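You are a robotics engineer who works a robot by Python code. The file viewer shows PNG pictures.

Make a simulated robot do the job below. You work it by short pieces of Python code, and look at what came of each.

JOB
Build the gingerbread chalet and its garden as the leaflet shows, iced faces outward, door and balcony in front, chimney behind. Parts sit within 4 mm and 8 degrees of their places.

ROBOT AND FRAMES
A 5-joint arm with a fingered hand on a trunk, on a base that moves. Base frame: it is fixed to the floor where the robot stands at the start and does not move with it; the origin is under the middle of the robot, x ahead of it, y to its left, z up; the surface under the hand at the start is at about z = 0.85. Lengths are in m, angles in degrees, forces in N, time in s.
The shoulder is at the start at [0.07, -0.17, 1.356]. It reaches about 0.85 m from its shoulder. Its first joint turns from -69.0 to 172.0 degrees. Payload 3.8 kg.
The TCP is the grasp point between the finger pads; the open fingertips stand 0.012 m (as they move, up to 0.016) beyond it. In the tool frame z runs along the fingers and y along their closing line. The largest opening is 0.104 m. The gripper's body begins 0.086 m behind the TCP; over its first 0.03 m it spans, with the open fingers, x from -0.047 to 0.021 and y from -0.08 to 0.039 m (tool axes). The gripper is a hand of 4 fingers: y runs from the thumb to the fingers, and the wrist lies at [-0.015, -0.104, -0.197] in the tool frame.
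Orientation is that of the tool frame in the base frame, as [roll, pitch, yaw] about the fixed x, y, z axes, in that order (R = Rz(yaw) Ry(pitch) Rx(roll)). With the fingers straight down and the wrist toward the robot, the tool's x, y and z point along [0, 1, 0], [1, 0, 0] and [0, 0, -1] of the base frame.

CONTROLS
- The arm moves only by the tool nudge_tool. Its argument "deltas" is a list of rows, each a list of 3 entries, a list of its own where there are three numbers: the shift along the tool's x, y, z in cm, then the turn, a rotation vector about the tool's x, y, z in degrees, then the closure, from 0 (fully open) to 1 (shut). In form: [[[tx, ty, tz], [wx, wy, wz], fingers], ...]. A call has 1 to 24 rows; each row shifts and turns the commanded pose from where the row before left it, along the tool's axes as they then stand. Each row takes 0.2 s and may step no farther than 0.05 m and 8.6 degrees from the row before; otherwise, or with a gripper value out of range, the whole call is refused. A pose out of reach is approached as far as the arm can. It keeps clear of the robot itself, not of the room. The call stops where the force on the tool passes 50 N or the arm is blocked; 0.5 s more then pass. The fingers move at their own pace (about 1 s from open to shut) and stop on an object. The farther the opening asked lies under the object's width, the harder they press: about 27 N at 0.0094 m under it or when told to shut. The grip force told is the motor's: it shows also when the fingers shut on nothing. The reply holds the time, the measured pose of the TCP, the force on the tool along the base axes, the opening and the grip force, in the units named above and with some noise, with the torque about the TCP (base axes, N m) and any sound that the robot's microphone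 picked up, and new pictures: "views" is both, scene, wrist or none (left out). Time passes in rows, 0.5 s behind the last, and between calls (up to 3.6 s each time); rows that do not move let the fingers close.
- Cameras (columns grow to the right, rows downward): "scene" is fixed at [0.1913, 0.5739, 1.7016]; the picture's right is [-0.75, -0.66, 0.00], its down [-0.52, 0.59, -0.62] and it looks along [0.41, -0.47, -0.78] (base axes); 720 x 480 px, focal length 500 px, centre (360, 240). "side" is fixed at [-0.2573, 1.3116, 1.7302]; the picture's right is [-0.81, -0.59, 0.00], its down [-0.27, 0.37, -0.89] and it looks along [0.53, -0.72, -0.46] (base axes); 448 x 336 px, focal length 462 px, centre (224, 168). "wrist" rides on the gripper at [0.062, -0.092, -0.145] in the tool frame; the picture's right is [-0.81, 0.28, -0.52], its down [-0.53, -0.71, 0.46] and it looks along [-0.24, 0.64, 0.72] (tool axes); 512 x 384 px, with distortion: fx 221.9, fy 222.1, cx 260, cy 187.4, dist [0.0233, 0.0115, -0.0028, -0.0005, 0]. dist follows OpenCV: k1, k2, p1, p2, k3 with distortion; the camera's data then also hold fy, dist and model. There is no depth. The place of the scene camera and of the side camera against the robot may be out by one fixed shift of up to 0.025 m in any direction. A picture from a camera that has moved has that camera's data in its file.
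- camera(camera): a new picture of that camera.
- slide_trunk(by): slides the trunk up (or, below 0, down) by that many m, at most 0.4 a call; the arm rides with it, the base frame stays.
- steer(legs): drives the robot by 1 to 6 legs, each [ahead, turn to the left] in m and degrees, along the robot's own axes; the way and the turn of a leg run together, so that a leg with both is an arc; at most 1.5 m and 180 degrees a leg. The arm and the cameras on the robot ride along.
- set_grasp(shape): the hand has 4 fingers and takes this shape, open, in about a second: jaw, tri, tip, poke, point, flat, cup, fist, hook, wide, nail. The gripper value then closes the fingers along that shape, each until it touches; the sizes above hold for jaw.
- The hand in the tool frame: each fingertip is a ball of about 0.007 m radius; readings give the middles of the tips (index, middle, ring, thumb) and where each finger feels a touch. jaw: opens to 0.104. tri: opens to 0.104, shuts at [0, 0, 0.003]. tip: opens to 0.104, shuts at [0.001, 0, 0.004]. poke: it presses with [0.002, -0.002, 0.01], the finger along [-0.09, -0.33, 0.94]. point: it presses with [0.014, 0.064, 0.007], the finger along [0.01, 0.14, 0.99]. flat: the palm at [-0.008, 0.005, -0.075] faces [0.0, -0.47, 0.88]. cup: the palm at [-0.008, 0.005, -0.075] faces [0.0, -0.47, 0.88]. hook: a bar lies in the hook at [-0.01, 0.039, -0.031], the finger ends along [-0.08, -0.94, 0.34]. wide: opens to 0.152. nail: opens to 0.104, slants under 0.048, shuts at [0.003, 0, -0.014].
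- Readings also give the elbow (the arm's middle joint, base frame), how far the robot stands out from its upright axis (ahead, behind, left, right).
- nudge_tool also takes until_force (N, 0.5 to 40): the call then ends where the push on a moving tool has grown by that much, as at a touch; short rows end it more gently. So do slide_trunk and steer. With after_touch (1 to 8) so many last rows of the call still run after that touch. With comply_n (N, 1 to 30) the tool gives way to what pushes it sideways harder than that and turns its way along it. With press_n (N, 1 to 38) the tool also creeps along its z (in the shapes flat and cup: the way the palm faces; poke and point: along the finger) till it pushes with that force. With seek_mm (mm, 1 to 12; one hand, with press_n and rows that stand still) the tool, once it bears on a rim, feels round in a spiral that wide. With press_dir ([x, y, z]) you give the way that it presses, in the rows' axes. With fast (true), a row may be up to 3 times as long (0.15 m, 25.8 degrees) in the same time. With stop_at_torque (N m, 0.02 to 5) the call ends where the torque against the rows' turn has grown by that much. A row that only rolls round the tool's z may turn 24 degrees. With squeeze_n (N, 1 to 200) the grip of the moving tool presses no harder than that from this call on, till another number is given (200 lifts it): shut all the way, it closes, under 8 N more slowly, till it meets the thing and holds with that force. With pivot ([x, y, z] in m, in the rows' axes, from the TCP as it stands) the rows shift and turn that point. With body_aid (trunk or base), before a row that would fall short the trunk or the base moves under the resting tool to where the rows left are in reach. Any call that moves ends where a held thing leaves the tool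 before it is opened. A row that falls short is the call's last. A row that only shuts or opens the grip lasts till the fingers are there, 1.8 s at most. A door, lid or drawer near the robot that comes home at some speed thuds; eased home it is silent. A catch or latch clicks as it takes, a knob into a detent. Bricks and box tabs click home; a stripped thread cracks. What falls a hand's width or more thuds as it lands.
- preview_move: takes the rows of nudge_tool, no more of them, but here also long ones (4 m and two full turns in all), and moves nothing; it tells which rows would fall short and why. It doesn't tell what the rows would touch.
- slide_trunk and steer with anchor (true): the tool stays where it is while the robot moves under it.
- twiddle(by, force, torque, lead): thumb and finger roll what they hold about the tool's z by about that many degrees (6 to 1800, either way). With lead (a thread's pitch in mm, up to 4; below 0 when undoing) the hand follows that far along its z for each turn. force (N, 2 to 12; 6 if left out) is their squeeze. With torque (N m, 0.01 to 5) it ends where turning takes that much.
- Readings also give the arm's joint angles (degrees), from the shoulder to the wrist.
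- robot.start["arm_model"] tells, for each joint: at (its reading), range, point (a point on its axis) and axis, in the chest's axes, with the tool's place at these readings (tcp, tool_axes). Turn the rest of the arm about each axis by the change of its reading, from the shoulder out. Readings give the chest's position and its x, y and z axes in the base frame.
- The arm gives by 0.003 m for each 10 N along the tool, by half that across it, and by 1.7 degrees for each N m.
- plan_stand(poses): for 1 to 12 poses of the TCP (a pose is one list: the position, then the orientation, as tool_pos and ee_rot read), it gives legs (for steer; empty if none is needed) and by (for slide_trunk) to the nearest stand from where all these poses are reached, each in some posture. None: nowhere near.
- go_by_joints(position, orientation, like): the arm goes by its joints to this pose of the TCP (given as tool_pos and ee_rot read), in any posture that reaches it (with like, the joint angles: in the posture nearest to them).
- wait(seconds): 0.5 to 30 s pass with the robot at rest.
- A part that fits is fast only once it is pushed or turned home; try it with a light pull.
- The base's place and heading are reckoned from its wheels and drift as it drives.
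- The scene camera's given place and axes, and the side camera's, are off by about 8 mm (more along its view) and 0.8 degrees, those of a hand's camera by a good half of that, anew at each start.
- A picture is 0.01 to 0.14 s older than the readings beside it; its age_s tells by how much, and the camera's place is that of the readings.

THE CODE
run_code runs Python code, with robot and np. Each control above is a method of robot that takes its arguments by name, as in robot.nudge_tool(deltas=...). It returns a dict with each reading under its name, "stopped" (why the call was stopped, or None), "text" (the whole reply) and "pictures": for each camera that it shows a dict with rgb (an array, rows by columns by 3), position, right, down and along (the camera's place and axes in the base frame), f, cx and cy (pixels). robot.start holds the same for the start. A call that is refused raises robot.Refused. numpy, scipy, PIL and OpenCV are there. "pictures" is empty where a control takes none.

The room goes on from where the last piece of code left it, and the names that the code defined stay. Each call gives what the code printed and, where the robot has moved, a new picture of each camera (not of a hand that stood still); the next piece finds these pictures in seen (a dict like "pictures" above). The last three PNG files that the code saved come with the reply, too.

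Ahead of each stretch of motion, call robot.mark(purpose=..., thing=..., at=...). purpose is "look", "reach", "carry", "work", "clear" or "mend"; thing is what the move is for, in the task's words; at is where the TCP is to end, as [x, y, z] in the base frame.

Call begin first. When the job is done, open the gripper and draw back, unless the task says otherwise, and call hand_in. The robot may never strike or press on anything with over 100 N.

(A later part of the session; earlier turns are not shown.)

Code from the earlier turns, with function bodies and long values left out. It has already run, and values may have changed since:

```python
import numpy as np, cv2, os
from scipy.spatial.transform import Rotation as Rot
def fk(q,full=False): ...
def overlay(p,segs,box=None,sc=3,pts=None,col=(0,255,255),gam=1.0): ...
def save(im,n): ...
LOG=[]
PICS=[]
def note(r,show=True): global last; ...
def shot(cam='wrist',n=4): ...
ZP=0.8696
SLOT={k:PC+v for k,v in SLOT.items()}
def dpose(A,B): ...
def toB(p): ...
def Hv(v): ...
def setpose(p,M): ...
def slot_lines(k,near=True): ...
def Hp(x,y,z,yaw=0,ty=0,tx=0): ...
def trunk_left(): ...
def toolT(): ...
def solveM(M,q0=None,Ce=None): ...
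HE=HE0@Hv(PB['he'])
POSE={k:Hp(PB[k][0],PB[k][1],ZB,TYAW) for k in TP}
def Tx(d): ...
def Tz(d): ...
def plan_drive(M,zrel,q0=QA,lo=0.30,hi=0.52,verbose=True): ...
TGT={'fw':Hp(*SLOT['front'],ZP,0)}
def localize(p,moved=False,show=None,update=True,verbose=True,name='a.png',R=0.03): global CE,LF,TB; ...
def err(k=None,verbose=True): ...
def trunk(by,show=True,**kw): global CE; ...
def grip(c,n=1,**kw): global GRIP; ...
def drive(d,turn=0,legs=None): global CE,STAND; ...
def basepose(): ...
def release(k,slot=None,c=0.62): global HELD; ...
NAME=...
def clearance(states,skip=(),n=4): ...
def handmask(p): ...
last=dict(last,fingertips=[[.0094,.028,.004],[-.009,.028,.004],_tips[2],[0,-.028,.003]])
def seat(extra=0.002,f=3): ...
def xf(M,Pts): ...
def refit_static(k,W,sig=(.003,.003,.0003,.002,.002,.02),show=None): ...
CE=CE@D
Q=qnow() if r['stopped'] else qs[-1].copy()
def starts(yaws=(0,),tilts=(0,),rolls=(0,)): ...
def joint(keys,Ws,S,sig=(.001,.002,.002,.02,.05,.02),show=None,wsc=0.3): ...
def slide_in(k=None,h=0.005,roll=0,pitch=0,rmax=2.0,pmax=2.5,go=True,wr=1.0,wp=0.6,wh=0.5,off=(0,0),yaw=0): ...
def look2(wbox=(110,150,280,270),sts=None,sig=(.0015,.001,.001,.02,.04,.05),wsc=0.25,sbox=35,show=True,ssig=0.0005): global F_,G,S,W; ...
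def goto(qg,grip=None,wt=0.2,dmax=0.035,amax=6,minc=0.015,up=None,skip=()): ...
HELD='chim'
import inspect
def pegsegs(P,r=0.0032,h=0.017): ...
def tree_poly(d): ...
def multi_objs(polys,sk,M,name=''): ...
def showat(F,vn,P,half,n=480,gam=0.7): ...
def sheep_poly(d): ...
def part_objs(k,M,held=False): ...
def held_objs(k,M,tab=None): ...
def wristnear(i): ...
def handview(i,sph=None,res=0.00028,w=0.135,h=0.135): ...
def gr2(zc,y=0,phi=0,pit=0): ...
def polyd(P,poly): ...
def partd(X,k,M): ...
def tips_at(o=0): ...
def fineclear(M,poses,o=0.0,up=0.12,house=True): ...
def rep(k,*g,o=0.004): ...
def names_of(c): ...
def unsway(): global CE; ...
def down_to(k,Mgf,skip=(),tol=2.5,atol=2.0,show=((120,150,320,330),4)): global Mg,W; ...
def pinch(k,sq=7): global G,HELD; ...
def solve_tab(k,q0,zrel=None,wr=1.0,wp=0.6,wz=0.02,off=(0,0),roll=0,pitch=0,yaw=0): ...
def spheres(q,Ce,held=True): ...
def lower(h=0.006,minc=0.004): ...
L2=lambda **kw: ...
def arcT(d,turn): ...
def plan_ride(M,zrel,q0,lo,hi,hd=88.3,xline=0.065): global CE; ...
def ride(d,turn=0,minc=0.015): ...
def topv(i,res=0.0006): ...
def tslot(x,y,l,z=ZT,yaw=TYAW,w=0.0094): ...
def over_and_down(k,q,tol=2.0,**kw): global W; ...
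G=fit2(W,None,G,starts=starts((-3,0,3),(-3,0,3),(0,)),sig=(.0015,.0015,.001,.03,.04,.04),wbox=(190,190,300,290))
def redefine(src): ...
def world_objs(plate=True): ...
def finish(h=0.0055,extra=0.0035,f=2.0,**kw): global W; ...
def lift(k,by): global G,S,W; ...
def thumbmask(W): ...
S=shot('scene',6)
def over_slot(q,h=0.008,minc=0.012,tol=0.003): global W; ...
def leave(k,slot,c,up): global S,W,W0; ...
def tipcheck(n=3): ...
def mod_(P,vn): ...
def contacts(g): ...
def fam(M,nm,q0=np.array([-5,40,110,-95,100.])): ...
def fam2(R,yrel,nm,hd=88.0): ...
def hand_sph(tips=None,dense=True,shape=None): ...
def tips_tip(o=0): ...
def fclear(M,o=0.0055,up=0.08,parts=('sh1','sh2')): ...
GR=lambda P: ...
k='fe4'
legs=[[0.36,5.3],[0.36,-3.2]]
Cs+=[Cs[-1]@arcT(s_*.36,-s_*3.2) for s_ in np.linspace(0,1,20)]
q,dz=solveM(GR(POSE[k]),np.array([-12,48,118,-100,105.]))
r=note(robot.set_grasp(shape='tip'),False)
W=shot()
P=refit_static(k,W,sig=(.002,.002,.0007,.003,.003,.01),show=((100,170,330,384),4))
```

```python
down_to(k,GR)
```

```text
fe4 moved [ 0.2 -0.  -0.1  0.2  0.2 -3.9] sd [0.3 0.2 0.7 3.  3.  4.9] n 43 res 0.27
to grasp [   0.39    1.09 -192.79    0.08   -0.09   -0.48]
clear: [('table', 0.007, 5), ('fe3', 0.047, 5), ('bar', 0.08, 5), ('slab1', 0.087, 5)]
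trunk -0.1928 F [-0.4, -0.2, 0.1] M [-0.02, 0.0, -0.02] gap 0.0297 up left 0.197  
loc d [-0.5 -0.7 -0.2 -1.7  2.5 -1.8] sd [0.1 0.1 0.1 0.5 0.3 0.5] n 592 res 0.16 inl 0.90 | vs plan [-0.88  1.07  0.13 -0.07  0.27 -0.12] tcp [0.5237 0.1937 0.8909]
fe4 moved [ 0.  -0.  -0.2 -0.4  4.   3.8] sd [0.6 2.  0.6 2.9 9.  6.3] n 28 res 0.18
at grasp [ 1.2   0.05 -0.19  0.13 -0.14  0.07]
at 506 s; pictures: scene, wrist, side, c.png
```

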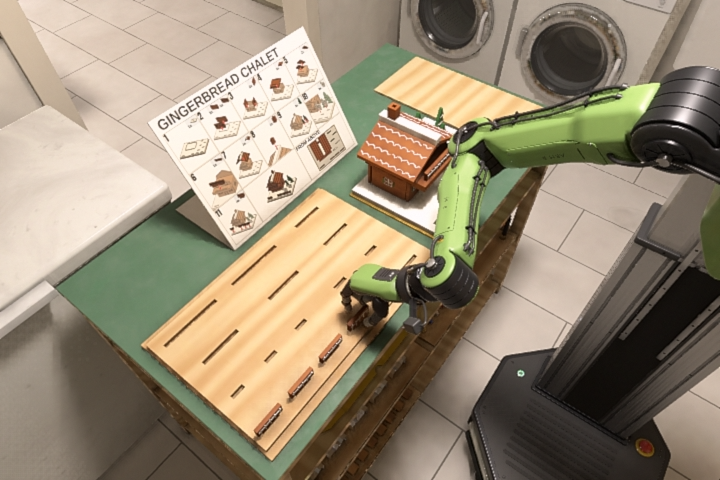

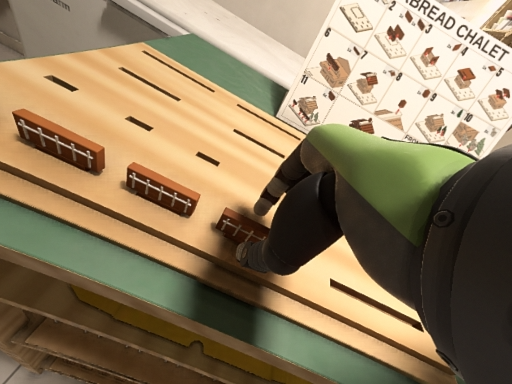

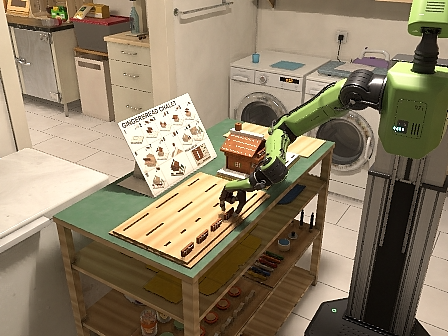

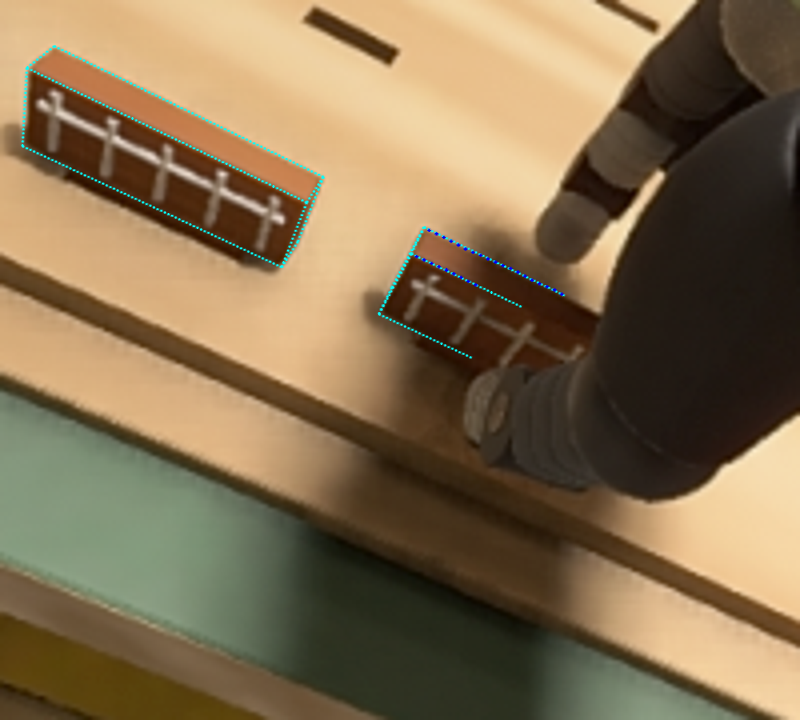

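```python
src=inspect.getsource(look2).replace("F.run((1.0,1.0),step=1.0,minc=0.04)","F.run((1.0,1.0),step=1.0,minc=0.04,**({'sep':0} if HELD.startswith('fe') else {}))"); redefine(src)
def pinch(k,sq=7):
    global G,HELD
    G=np.linalg.inv(toolT())@POSE[k]; r=grip(1.0,n=2,squeeze_n=sq); HELD=k
    t=r.get('touch'); print(r['fingertips']); return t is not None and all(t[i] is not None for i in(0,3))
def tipcheck(n=2):
    Gi=np.linalg.inv(G)
    for r in LOG[-n:]:
        if r.get('touch') and all(r['touch'][i] is not None for i in(0,3)): print('touch in part',(xf(Gi,np.array([r['touch'][i] for i in(0,3)]))*1000).round(1).tolist(),'tips',(xf(Gi,np.array([r['fingertips'][i] for i in(0,3)]))*1000).round(1).tolist())
pinch(k); W=shot(); localize(W); save(overlay(setpose(W,W['MT']@HE),[(s_.V[a],s_.V[b]) for s_ in part_objs(k,POSE[k]) for a,b in s_.Ed],(195,185,295,275),8,gam=0.6),'b.png'); tipcheck(1)
```

```text
grip 1.0 gap 0.004 Fg 7.5 F [0.13, 0.0, 0.08] M [0.01, 0.0, -0.01] touch [[0.0009, 0.0028, 0.0025], None, None, [-0.0005, -0.0054, 0.0027]]  
[[0.0008, 0.0071, 0.0044], [-0.009, -0.003, -0.0513], [-0.0245, -0.0062, -0.0595], [-0.0001, -0.0107, 0.0025]]
loc d [-0.  -0.1  0.1 -2.   2.3 -0.6] sd [0.1 0.1 0.1 0.5 0.3 0.5] n 578 res 0.17 inl 0.90 | vs plan [-0.34 -0.5   0.26 -0.05  0.02 -0.05] tcp [0.5233 0.1932 0.8912]
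touch in part [[2.3, -0.5, 18.3], [-5.7, -1.8, 16.4]] tips [[6.9, -0.2, 17.2], [-11.0, -1.4, 15.8]]
at 508 s; pictures: scene, wrist, side, b.png
```

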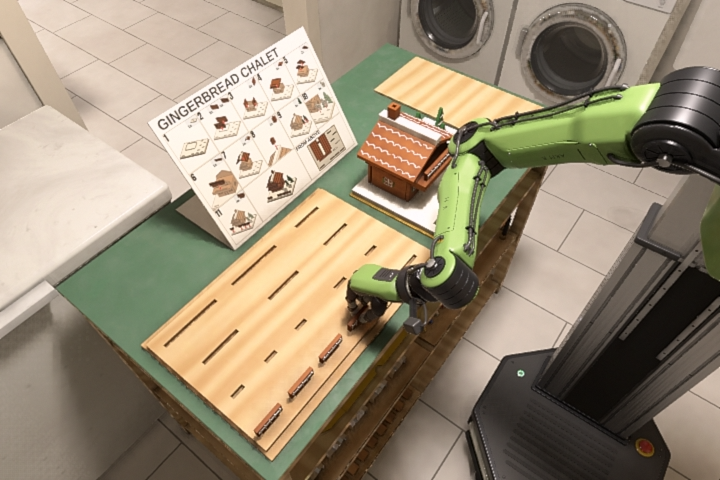

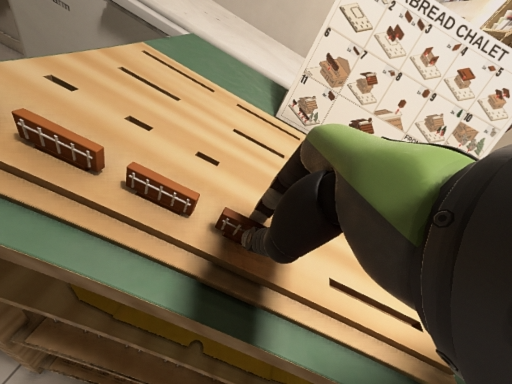

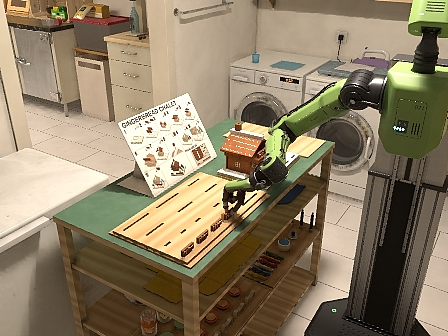

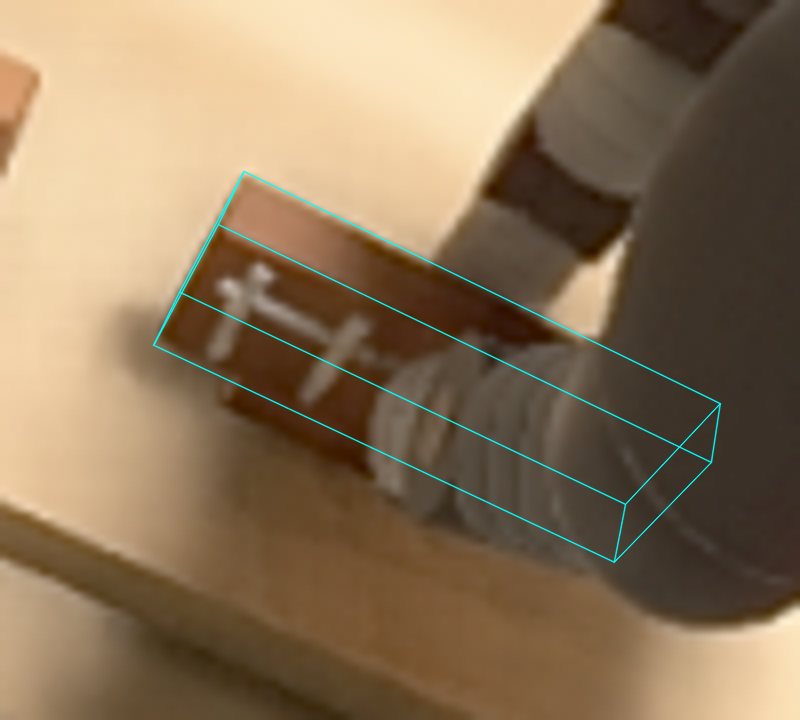

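```python
L2=lambda **kw:look2(**{**dict(wbox=(195,190,295,280),sts=starts((-3,0,3),(-3,0,3)),sig=(.001,.001,.001,.04,.05,.04),sbox=32,ssig=0.0006),**kw})
def lift(k,by):
    global W,S,G
    robot.mark(purpose='carry',thing=NAME[k],at=toB((TGT[k]@np.linalg.inv(G))[:3,3])); trunk(min(by,trunk_left()[1]-0.003)); print('touch',last.get('touch'))
    L2(sts=starts((-5,0,5),(-8,-3,2),(-4,4)),sig=(.0015,.001,.0008,.08,.1,.08))
    print('part rot',np.degrees(Rot.from_matrix((toolT()@G)[:3,:3]).as_rotvec()).round(1)); tipcheck()
lift(k,0.16)
```

```text
trunk 0.1600 F [-0.2, 0.5, -0.7] M [-0.02, 0.01, 0.01] gap 0.0029 up left 0.037  
touch [[0.0014, 0.0036, 0.0042], None, None, [-0.0003, -0.0047, 0.0029]]
loc d [ 0.3  0.4 -0.4 -2.  -0.4  1.8] sd [0.1 0.2 0.1 0.6 0.6 0.3] n 560 res 0.18 inl 0.94 | vs plan [ 1.1  -0.63 -0.81 -0.   -0.2   0.09] tcp [0.5244 0.1926 1.0504]
held d [  -1.7    0.9    0.4  -26.2 -114.9   36.5] sd [0.4 0.1 0.5 3.1 3.7 4.4] score [86. 36.]
tab bottom vs slot mm (across,along,up) [ -0.36 550.7  149.47] rot deg [-1.66 -6.51  0.58]
part rot [-1.7 -6.5  0.6]
touch in part [[3.7, -1.5, 17.3], [-4.5, -2.5, 16.4]] tips [[8.1, -1.4, 15.7], [-9.8, -1.9, 16.4]]
touch in part [[4.6, -0.7, 15.8], [-3.8, -2.3, 16.3]] tips [[8.1, -1.4, 15.7], [-9.8, -1.9, 16.4]]
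at 510 s; pictures: scene, wrist, side, b.png
```

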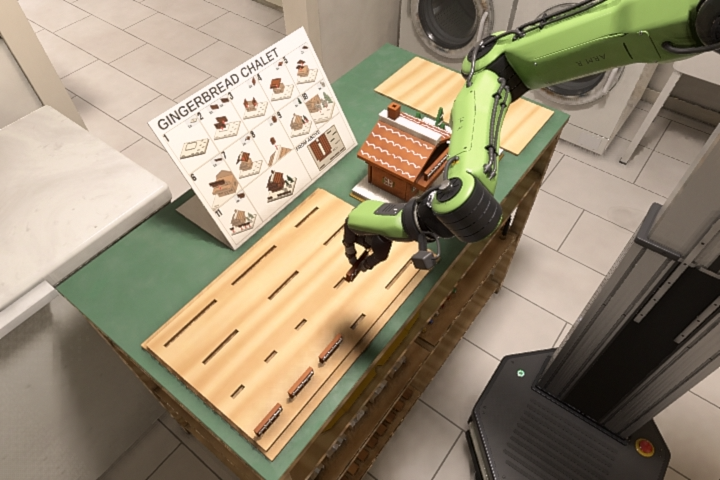

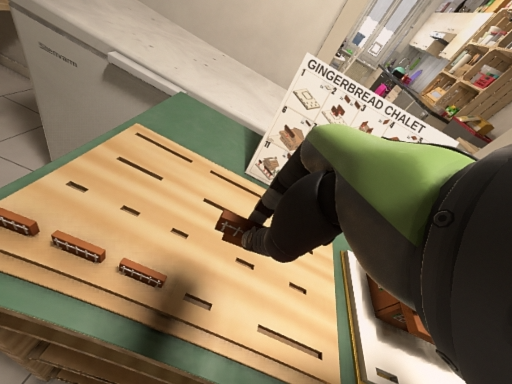

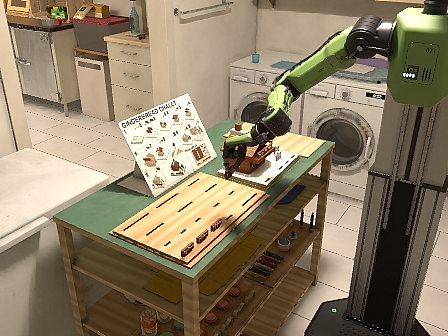

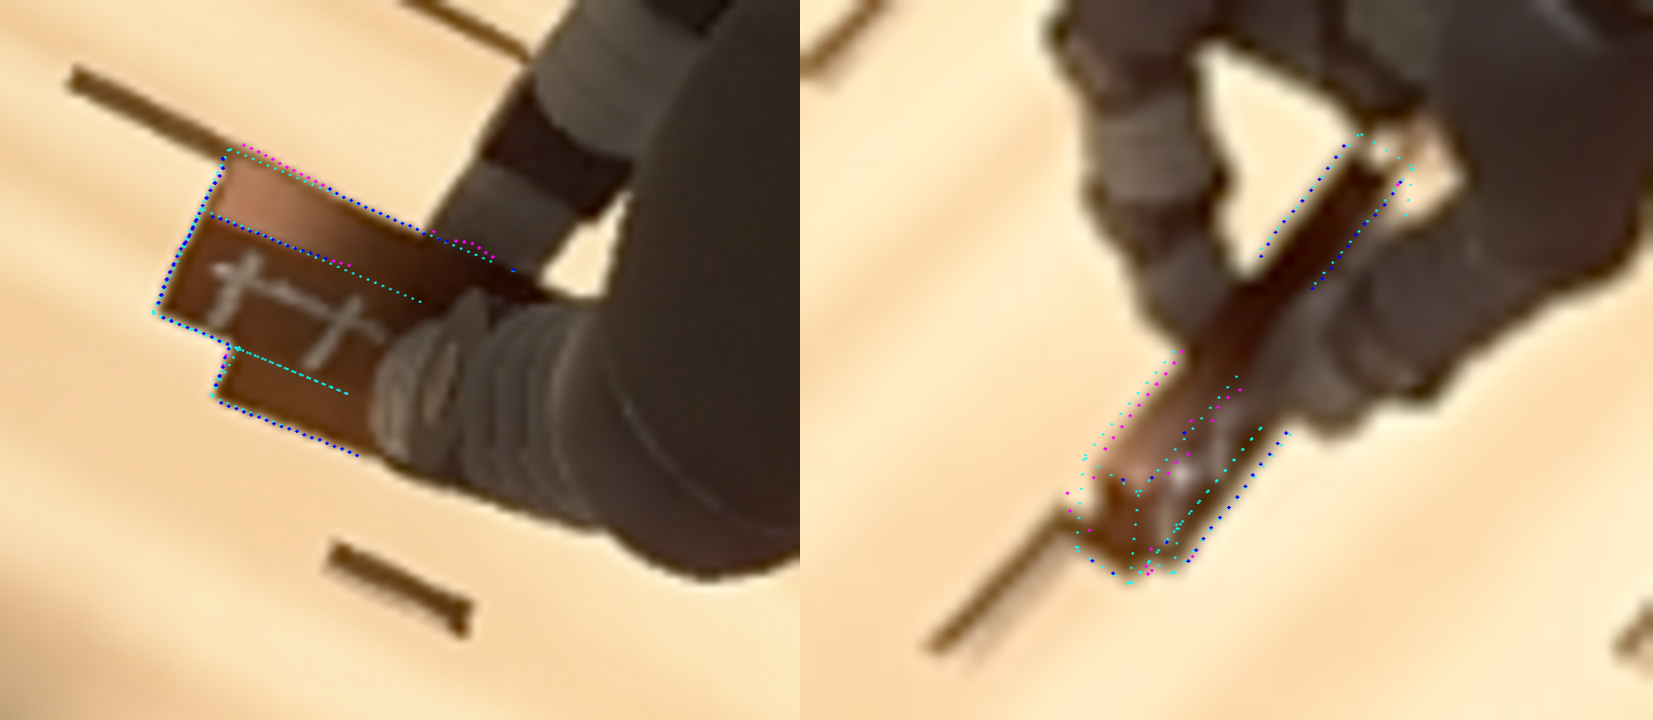

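```python
Mt=TGT[k]@np.linalg.inv(G); d,turn,qg=plan_ride(Mt,-0.42,Q,0.28,0.48,hd=89.6,xline=0.045)
W=ride(d*0.99,turn); PLATEONLY=True; L2(); tipcheck(1); unsway(); q=solve_tab(k,qg,-0.42,wz=0.02); print(clearance([(x,CE) for x in np.linspace(Q,q,8)]))
```

```text
drive 0.000 q [ -2.  41. 104. -95.  99.] zrel -0.420 xrel 0.424 yrel -0.484
leg -0.636 0 ends [ 0.042 -0.779  1.45  89.595]
clear: [('bar', 0.06, 23), ('slab-1', 0.062, 24), ('slab1', 0.062, 24), ('rail', 0.069, 28)]
drove [-0.634  0.003] -0.9  
coarse [678.2673   0.       0.0135   0.015 ] of 1121
loc d [-0.3 15.1 -0.2 -1.   4.5  9.4] sd [0.1 0.1 0.1 0.4 0.4 0.3] n 1200 res 0.19 inl 0.89 | vs plan [-1.68 15.31  0.83  0.17  0.2   0.57] tcp [ 0.5205 -0.4339  1.0517]
sway [-0.  -1.9  0.6]
base [ 0.042 -0.765  1.452 89.174]
loc d [-0.6 -0.3 -0.1  0.2  0.3  1.9] sd [0.1 0.2 0.1 0.7 0.6 0.4] n 510 res 0.12 inl 0.99 | vs plan [-0.65 -2.16  0.74  0.17 -0.24  0.11] tcp [ 0.5199 -0.4342  1.0519]
held d [  0.7   0.3  -0.5  48.1  72.1 -14.6] sd [0.3 0.1 0.5 3.1 4.2 4.4] score [90. 28.]
tab bottom vs slot mm (across,along,up) [ -6.37 -74.15 150.57] rot deg [ 1.36 -2.41 -0.36]
touch in part [[3.4, -0.5, 17.1], [-4.9, -1.4, 16.0]] tips [[7.3, -0.9, 15.5], [-9.5, -0.9, 15.5]]
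sway [-0.  -1.9  0.6]
tab [  0.   -0.  168.4] rot [0.06 0.71 0.  ] q [  -1.6   44.3  110.6 -102.8   96.7] zrel -0.379
clear: [('slab-1', 0.117, 7), ('rail', 0.128, 7), ('sh2', 0.129, 5), ('deck', 0.13, 7)]
0.11653200355030693
at 514 s; pictures: scene, wrist, side, b.png
```

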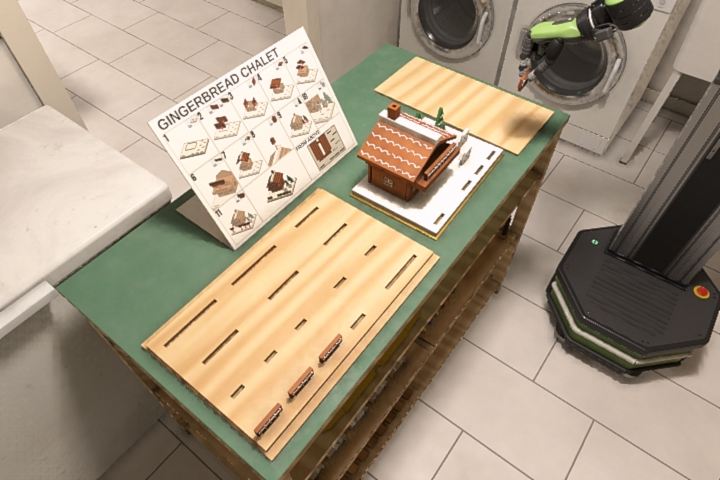

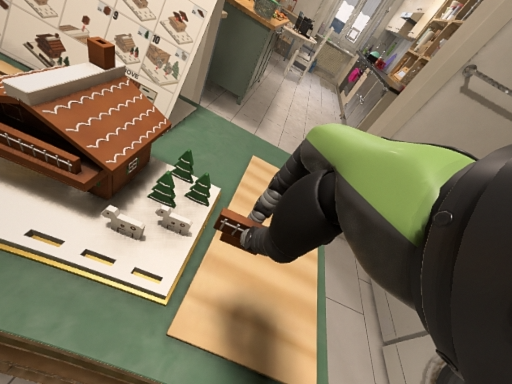

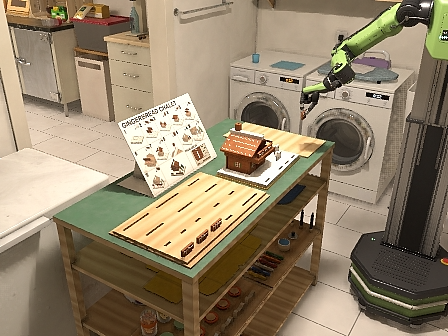

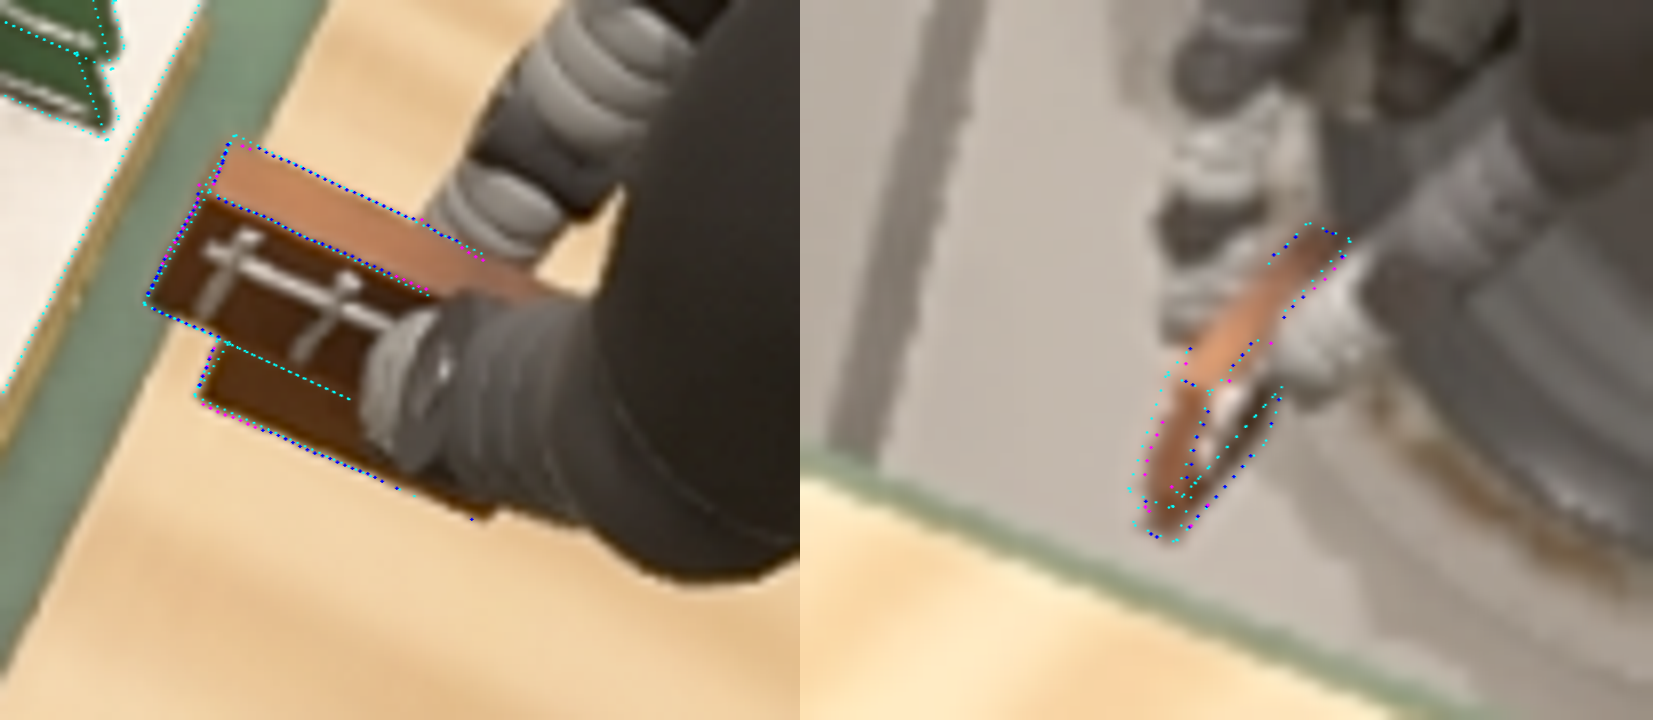

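```python
over_slot(q,h=0.007); tipcheck(2)
```

```text
clear: [('slab-1', 0.117, 7), ('sh2', 0.127, 5), ('rail', 0.128, 7), ('deck', 0.13, 7)]
arm 7 rows; joints-cmd [-0.3  0.   0.   0.1  0.3] F [0.2, 0.1, -0.4] gap 0.0028 
loc d [ 0.1  1.  -0.5 -0.8 -0.2 -0.4] sd [0.1 0.1 0.1 0.4 0.8 0.3] n 534 res 0.11 inl 0.98 | vs plan [-0.04  0.34 -0.33  0.1  -0.02 -0.02] tcp [ 0.528  -0.359   1.0695]
tab bottom vs slot mm (across,along,up) [ -0.03   0.39 168.07] rot deg [ 0.15  0.69 -0.02]
clear: [('table', 0.007, 24), ('sh2', 0.033, 24), ('sh1', 0.049, 24), ('slab-1', 0.08, 16)]
trunk -0.1611 F [0.0, 0.4, 0.1] M [-0.01, 0.0, -0.03] gap 0.0028 up left 0.198  
loc d [-0.2 -1.1  0.1 -1.2  0.3  0.6] sd [0.1 0.1 0.1 0.4 0.6 0.3] n 406 res 0.14 inl 0.90 | vs plan [-0.84 -1.    0.85  0.02  0.01  0.  ] tcp [ 0.5271 -0.36    0.9093]
held d [ -0.2   0.7   0.5 -21.3   5.7 -15.1] sd [0.4 0.1 0.5 3.4 4.4 4.4] score [105.  24.]
tab bottom vs slot mm (across,along,up) [-1.18 -0.56  8.31] rot deg [-1.05  1.03 -0.87]
touch in part [[3.6, -1.1, 16.7], [-4.8, -2.0, 16.2]] tips [[7.5, -1.4, 15.1], [-9.3, -1.6, 15.0]]
touch in part [[3.8, -0.9, 16.1], [-4.8, -2.8, 15.9]] tips [[7.5, -1.4, 15.1], [-9.3, -1.6, 15.0]]
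at 519 s; pictures: scene, wrist, side, b.png
```

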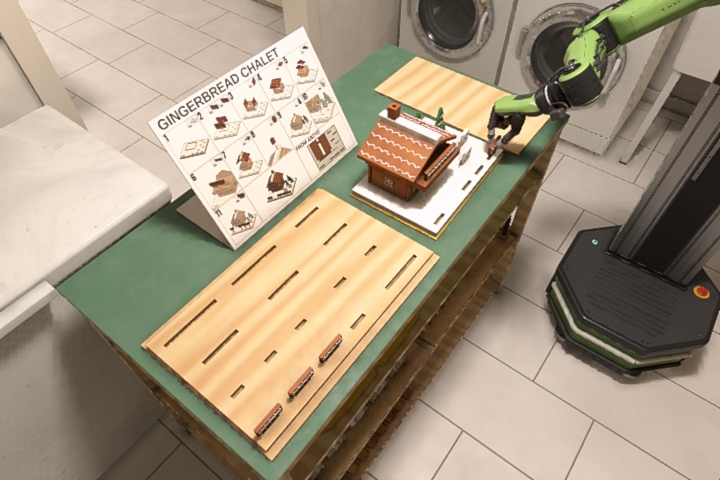

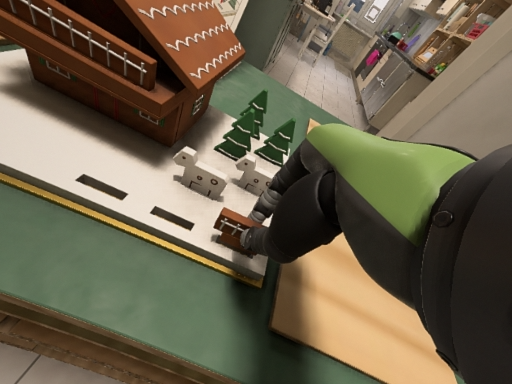

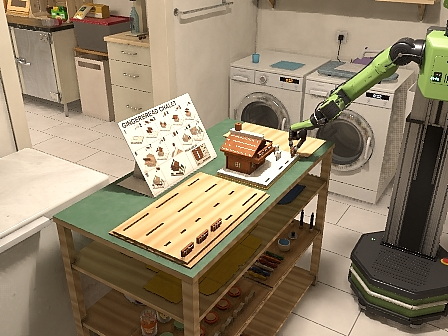

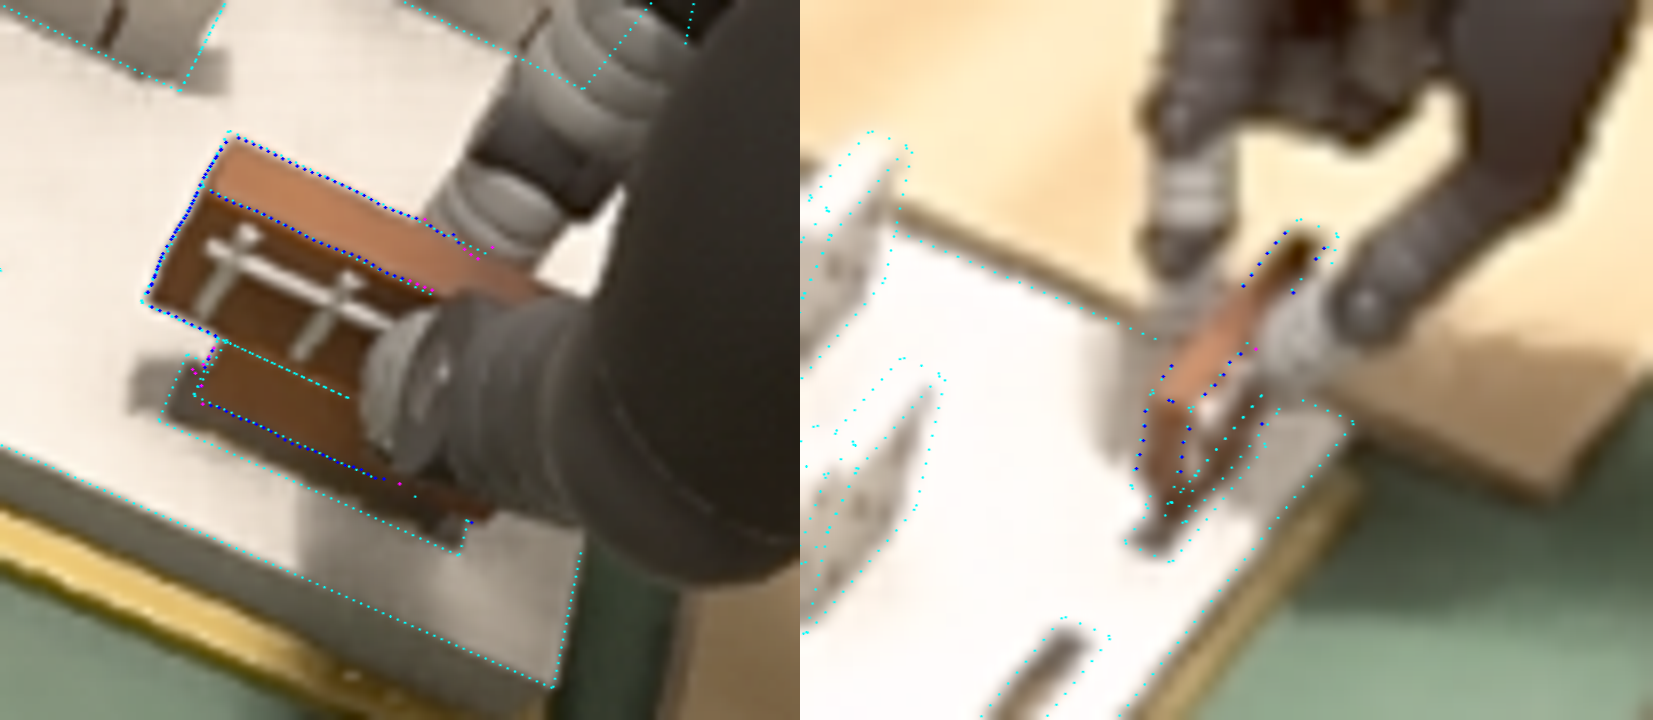

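```python
def finish(h=0.005,extra=0.0035,f=2.0,off=(0,0),tol=(0.0009,0.0011),**kw):
    global W
    tb,r=err(verbose=False); e=tb[:2]-off
    if abs(e[0])>0.0006 or abs(e[1])>0.0008 or abs(r[2])>1.3:
        slide_in(h=h,off=off,**kw); tb,r=L2(sig=(.0006,.0006,.0005,.03,.04,.03)); e=tb[:2]-off
    if abs(e[0])<tol[0] and abs(e[1])<tol[1]:
        W=seat(extra,f); save(overlay(setpose(W,W['MT']@HE),[],(195,190,295,280),8,gam=0.7),'a.png'); return True
finish(off=(0.0001,0),roll=-0.5,pitch=0.7)
```

```text
slide_in -> [ 0.1 -0.   5. ] [-0.49  0.81  0.  ] [  -3.    44.7  110.7 -101.    97.6]
arm 3 rows; joints-cmd [ 0.2 -0.  -0.2  0.  -0.5] F [0.4, 0.3, -0.1] gap 0.0029 
loc d [ 0.3 -0.1 -0.1  0.   1.5 -1.2] sd [0.1 0.1 0.1 0.5 0.7 0.4] n 396 res 0.14 inl 0.92 | vs plan [ 0.88  0.29 -0.64 -0.32 -0.02  0.07] tcp [ 0.5292 -0.3594  0.9053]
held d [ -0.1  -0.2   0.    0.7  -2.4 -16. ] sd [0.3 0.  0.4 3.8 4.1 4.5] score [102.  22.]
tab bottom vs slot mm (across,along,up) [ 1.01 -0.03  4.37] rot deg [-0.78  0.64 -0.85]
at 520 s; pictures: scene, wrist, side, b.png
```

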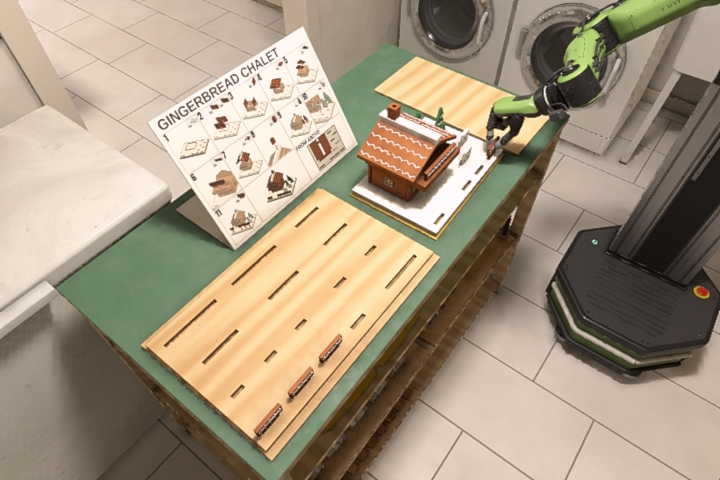

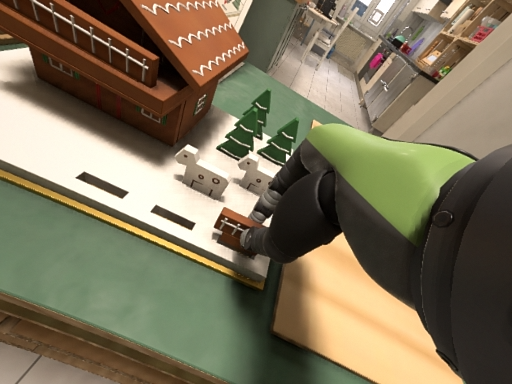

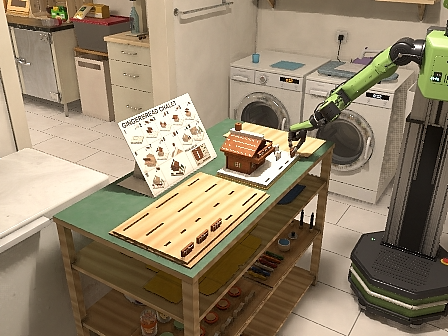

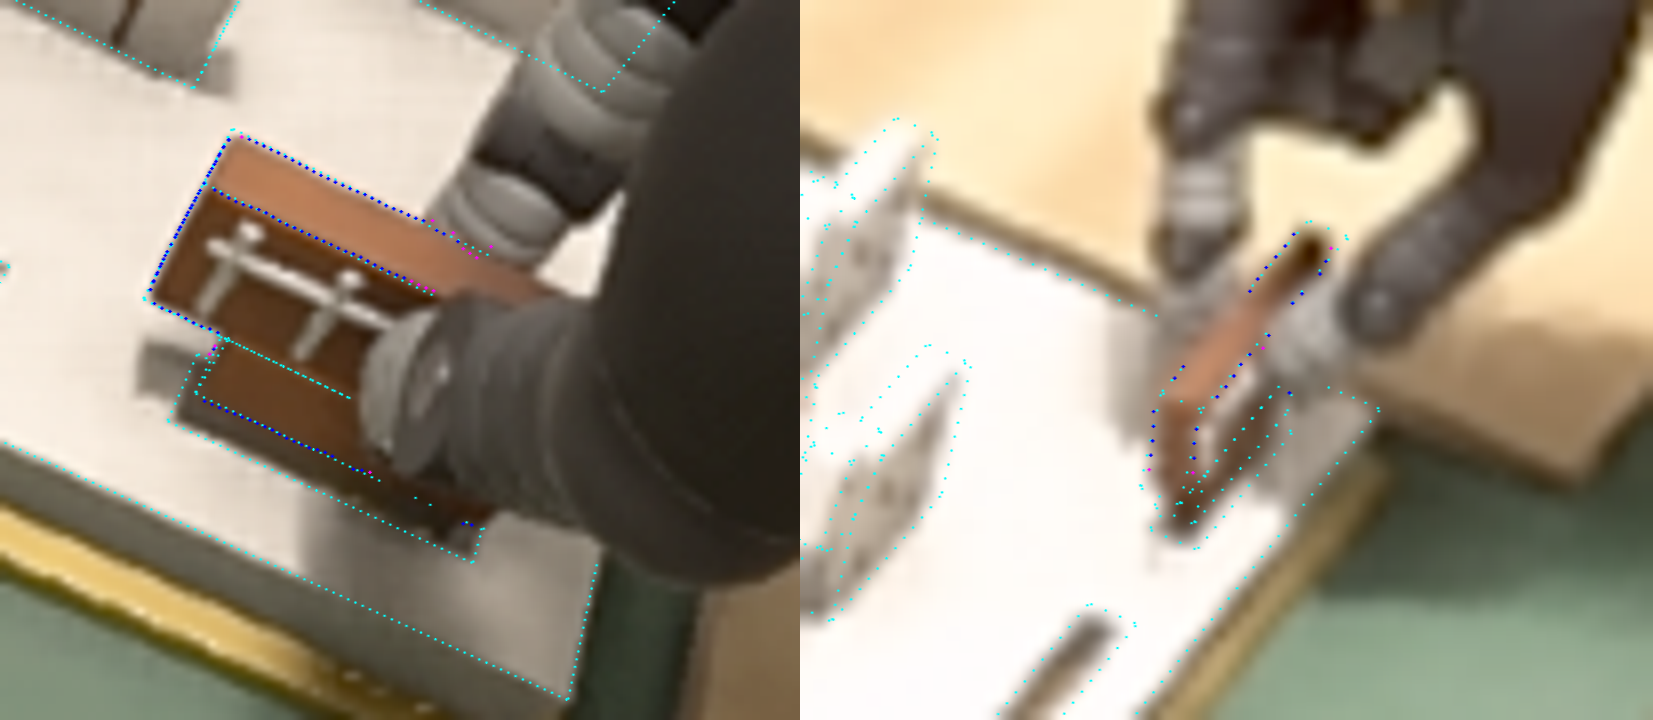

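```python
W=seat(0.0035,2.0); save(overlay(setpose(W,W['MT']@HE),slot_lines('f4'),(195,190,295,280),8,gam=0.7),'a.png')
```

```text
trunk -0.0198 F [-1.1, 0.4, 0.4] M [-0.05, -0.02, 0.0] gap 0.0008 up left 0.214 STOP after -0.0168: the force on the tool changed by as much as was asked; the c 
loc d [-0.2 -0.4 -0.3 -0.9  1.9  0.5] sd [0.1 0.1 0.1 0.4 0.4 0.3] n 383 res 0.12 inl 0.98 | vs plan [-0.25  0.28  0.15  0.05  0.05  0.12] tcp [ 0.529  -0.3591  0.8886]
tab bottom vs slot mm (across,along,up) [  0.72   0.27 -12.28] rot deg [-0.74  0.69 -0.73]
at 522 s; pictures: scene, wrist, side, a.png
```

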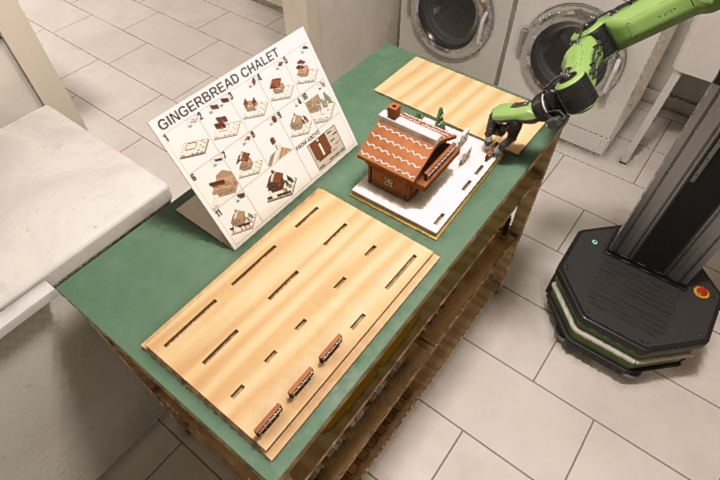

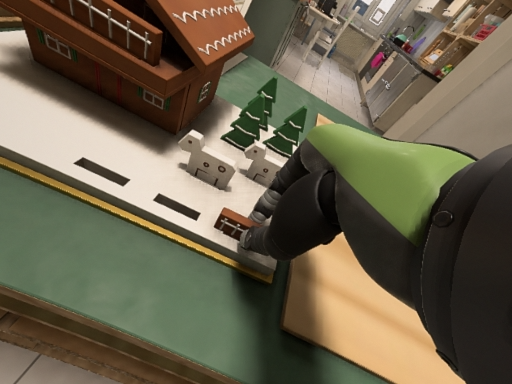

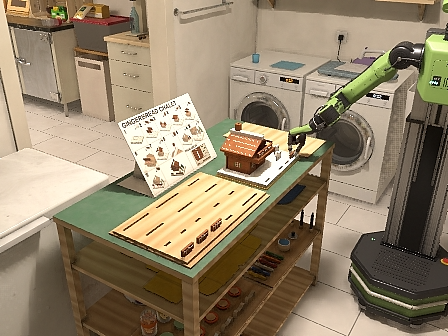

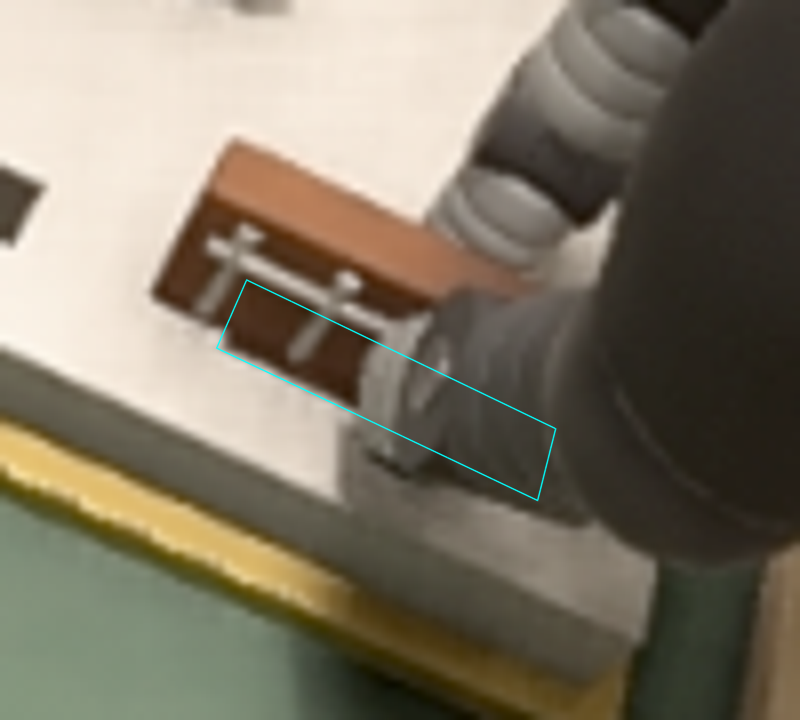

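```python
S=shot('scene',8); i1=len(PICS)-1
release(k,'f4',0.84); print(last['fingertips']); W0=shot(); localize(W0); S=shot('scene',8); i2=len(PICS)-1; S=shot('side',8)
save(np.hstack([handview(i,hand_sph(PICS[i]['rd']['fingertips'],False,'tip'),res=0.0002,w=0.13,h=0.13) for i in (i1,i2)]+[handview(i2,[],res=0.0002,w=0.13,h=0.13)]),'a.png')
```

```text
grip 0.84 gap 0.0135 Fg 0.1 F [-0.2, 0.21, 0.23] M [0.02, 0.04, 0.0] touch None  
[[0.0009, 0.0161, 0.0055], [-0.0087, -0.0034, -0.0486], [-0.0251, -0.0071, -0.0561], [0.0007, -0.016, 0.0034]]
loc d [-0.1  0.2  0.   0.1  1.8  0.9] sd [0.1 0.  0.1 0.4 0.4 0.3] n 357 res 0.13 inl 1.00 | vs plan [ 0.42 -0.22 -0.42 -0.02  0.    0.  ] tcp [ 0.5294 -0.3594  0.8882]
at 524 s; pictures: scene, wrist, side, a.png
```

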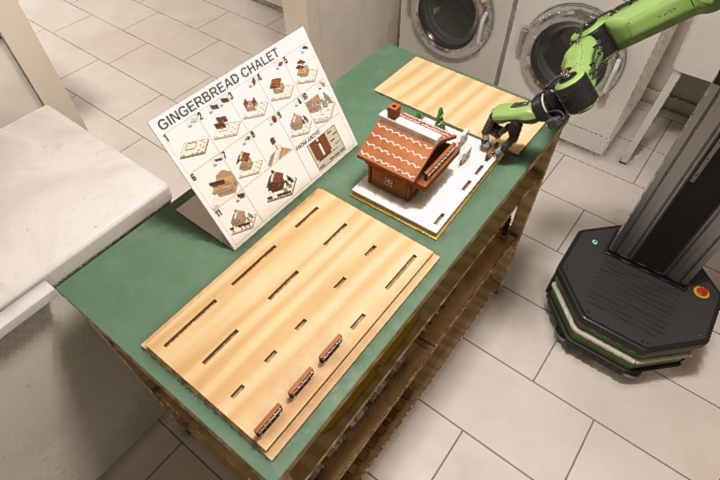

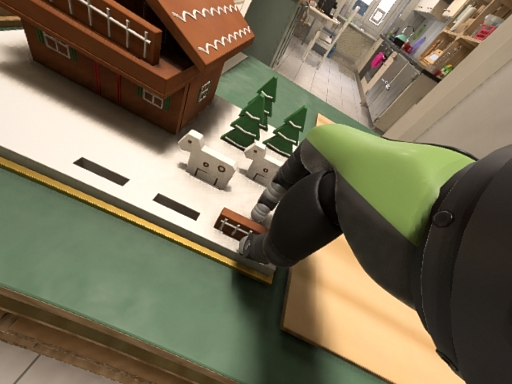

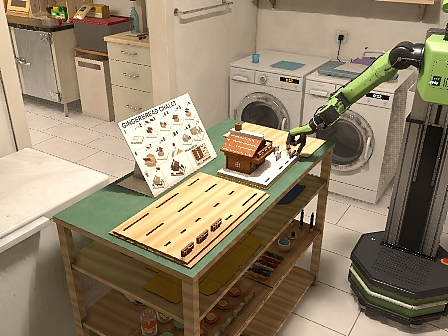

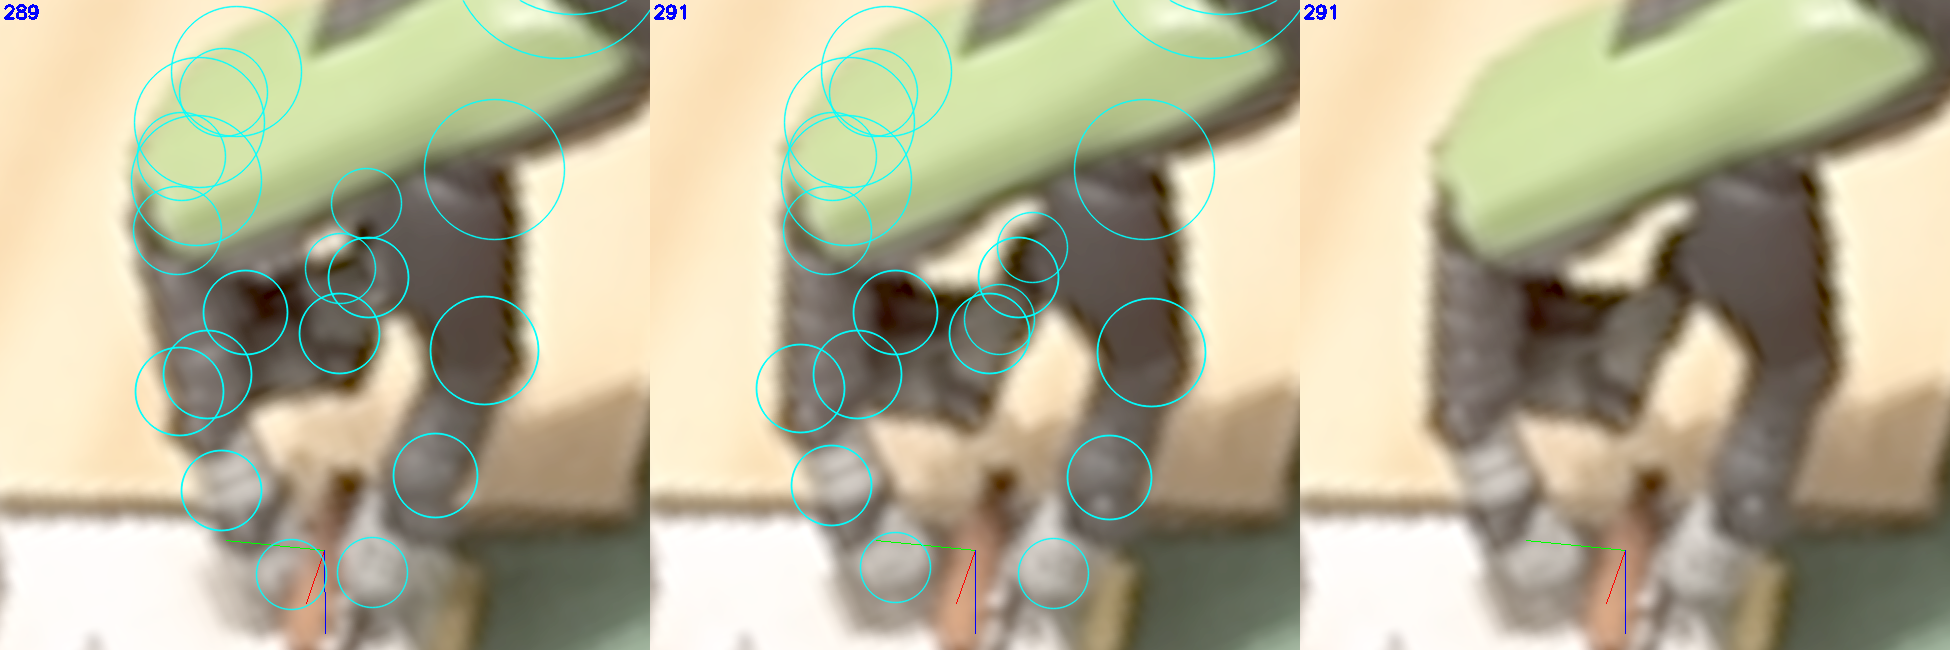

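```python
trunk(0.165); W=shot(); localize(W); S=shot('scene',6); POSE.update(joint([k],[W0,W],S,sig=(.001,.0015,.001,.02,.08,.03)))
def next_fence(k_):
    global k,W,q,qg,PLATEONLY
    k=k_; d,turn,qg=plan_ride(GR(POSE[k]),-0.40,np.array([-19,51,120,-100,112.]),0.30,0.40,hd=89.8,xline=0.04)
    robot.mark(purpose='reach',thing=NAME[k],at=toB(GR(POSE[k])[:3,3])); PLATEONLY=False
    W=ride(d,turn); q,dz=solveM(GR(POSE[k]),qg); print(q.round(1),dz,fk(q)[0],trunk_left())
next_fence('fe3')
```

```text
trunk 0.1650 F [-0.3, 0.7, 0.6] M [0.01, 0.01, 0.02] gap 0.0135 up left 0.049  
loc d [-0.2  1.2  0.1 -0.7  0.4 -0.6] sd [0.1 0.1 0.1 0.4 0.7 0.3] n 477 res 0.12 inl 0.96 | vs plan [ 0.66  1.   -0.99 -0.05 -0.02 -0.05] tcp [ 0.53   -0.3584  1.0522]
fe4 vs target [-0.12  0.48 -0.32  0.29  2.23  0.34] sd [ 0.3  0.2  0.3 12.4 14.5  7.3]
drive 0.000 q [ -22.   52.  122. -101.  114.] zrel -0.399 xrel 0.332 yrel -0.474
leg 0.711 0 ends [ 0.049 -0.054  1.437 89.271]
clear: [('bar', 0.044, 12), ('slab-1', 0.052, 11), ('slab1', 0.052, 12), ('rail', 0.078, 8)]
drove [0.731 0.001] -0.0  
coarse [175.0263  -0.006   -0.009    0.0075] of 762
loc d [-6.3 -8.2 -0.6 -2.7 -0.8  8.4] sd [0.1 0.1 0.3 0.6 0.8 0.4] n 267 res 0.22 inl 0.90 | vs plan [-6.68 -8.25 -0.15 -0.15 -0.12  0.51] tcp [0.5313 0.3647 1.0523]
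sway [-0.   1.1 -0.4]
base [ 0.045 -0.047  1.436 89.769]
[-24.8  52.7 121.  -97.8 116.8] -0.13328806269922566 [ 0.3219 -0.4809 -0.4117] [-0.89, 0.05]
at 530 s; pictures: scene, wrist, side
```

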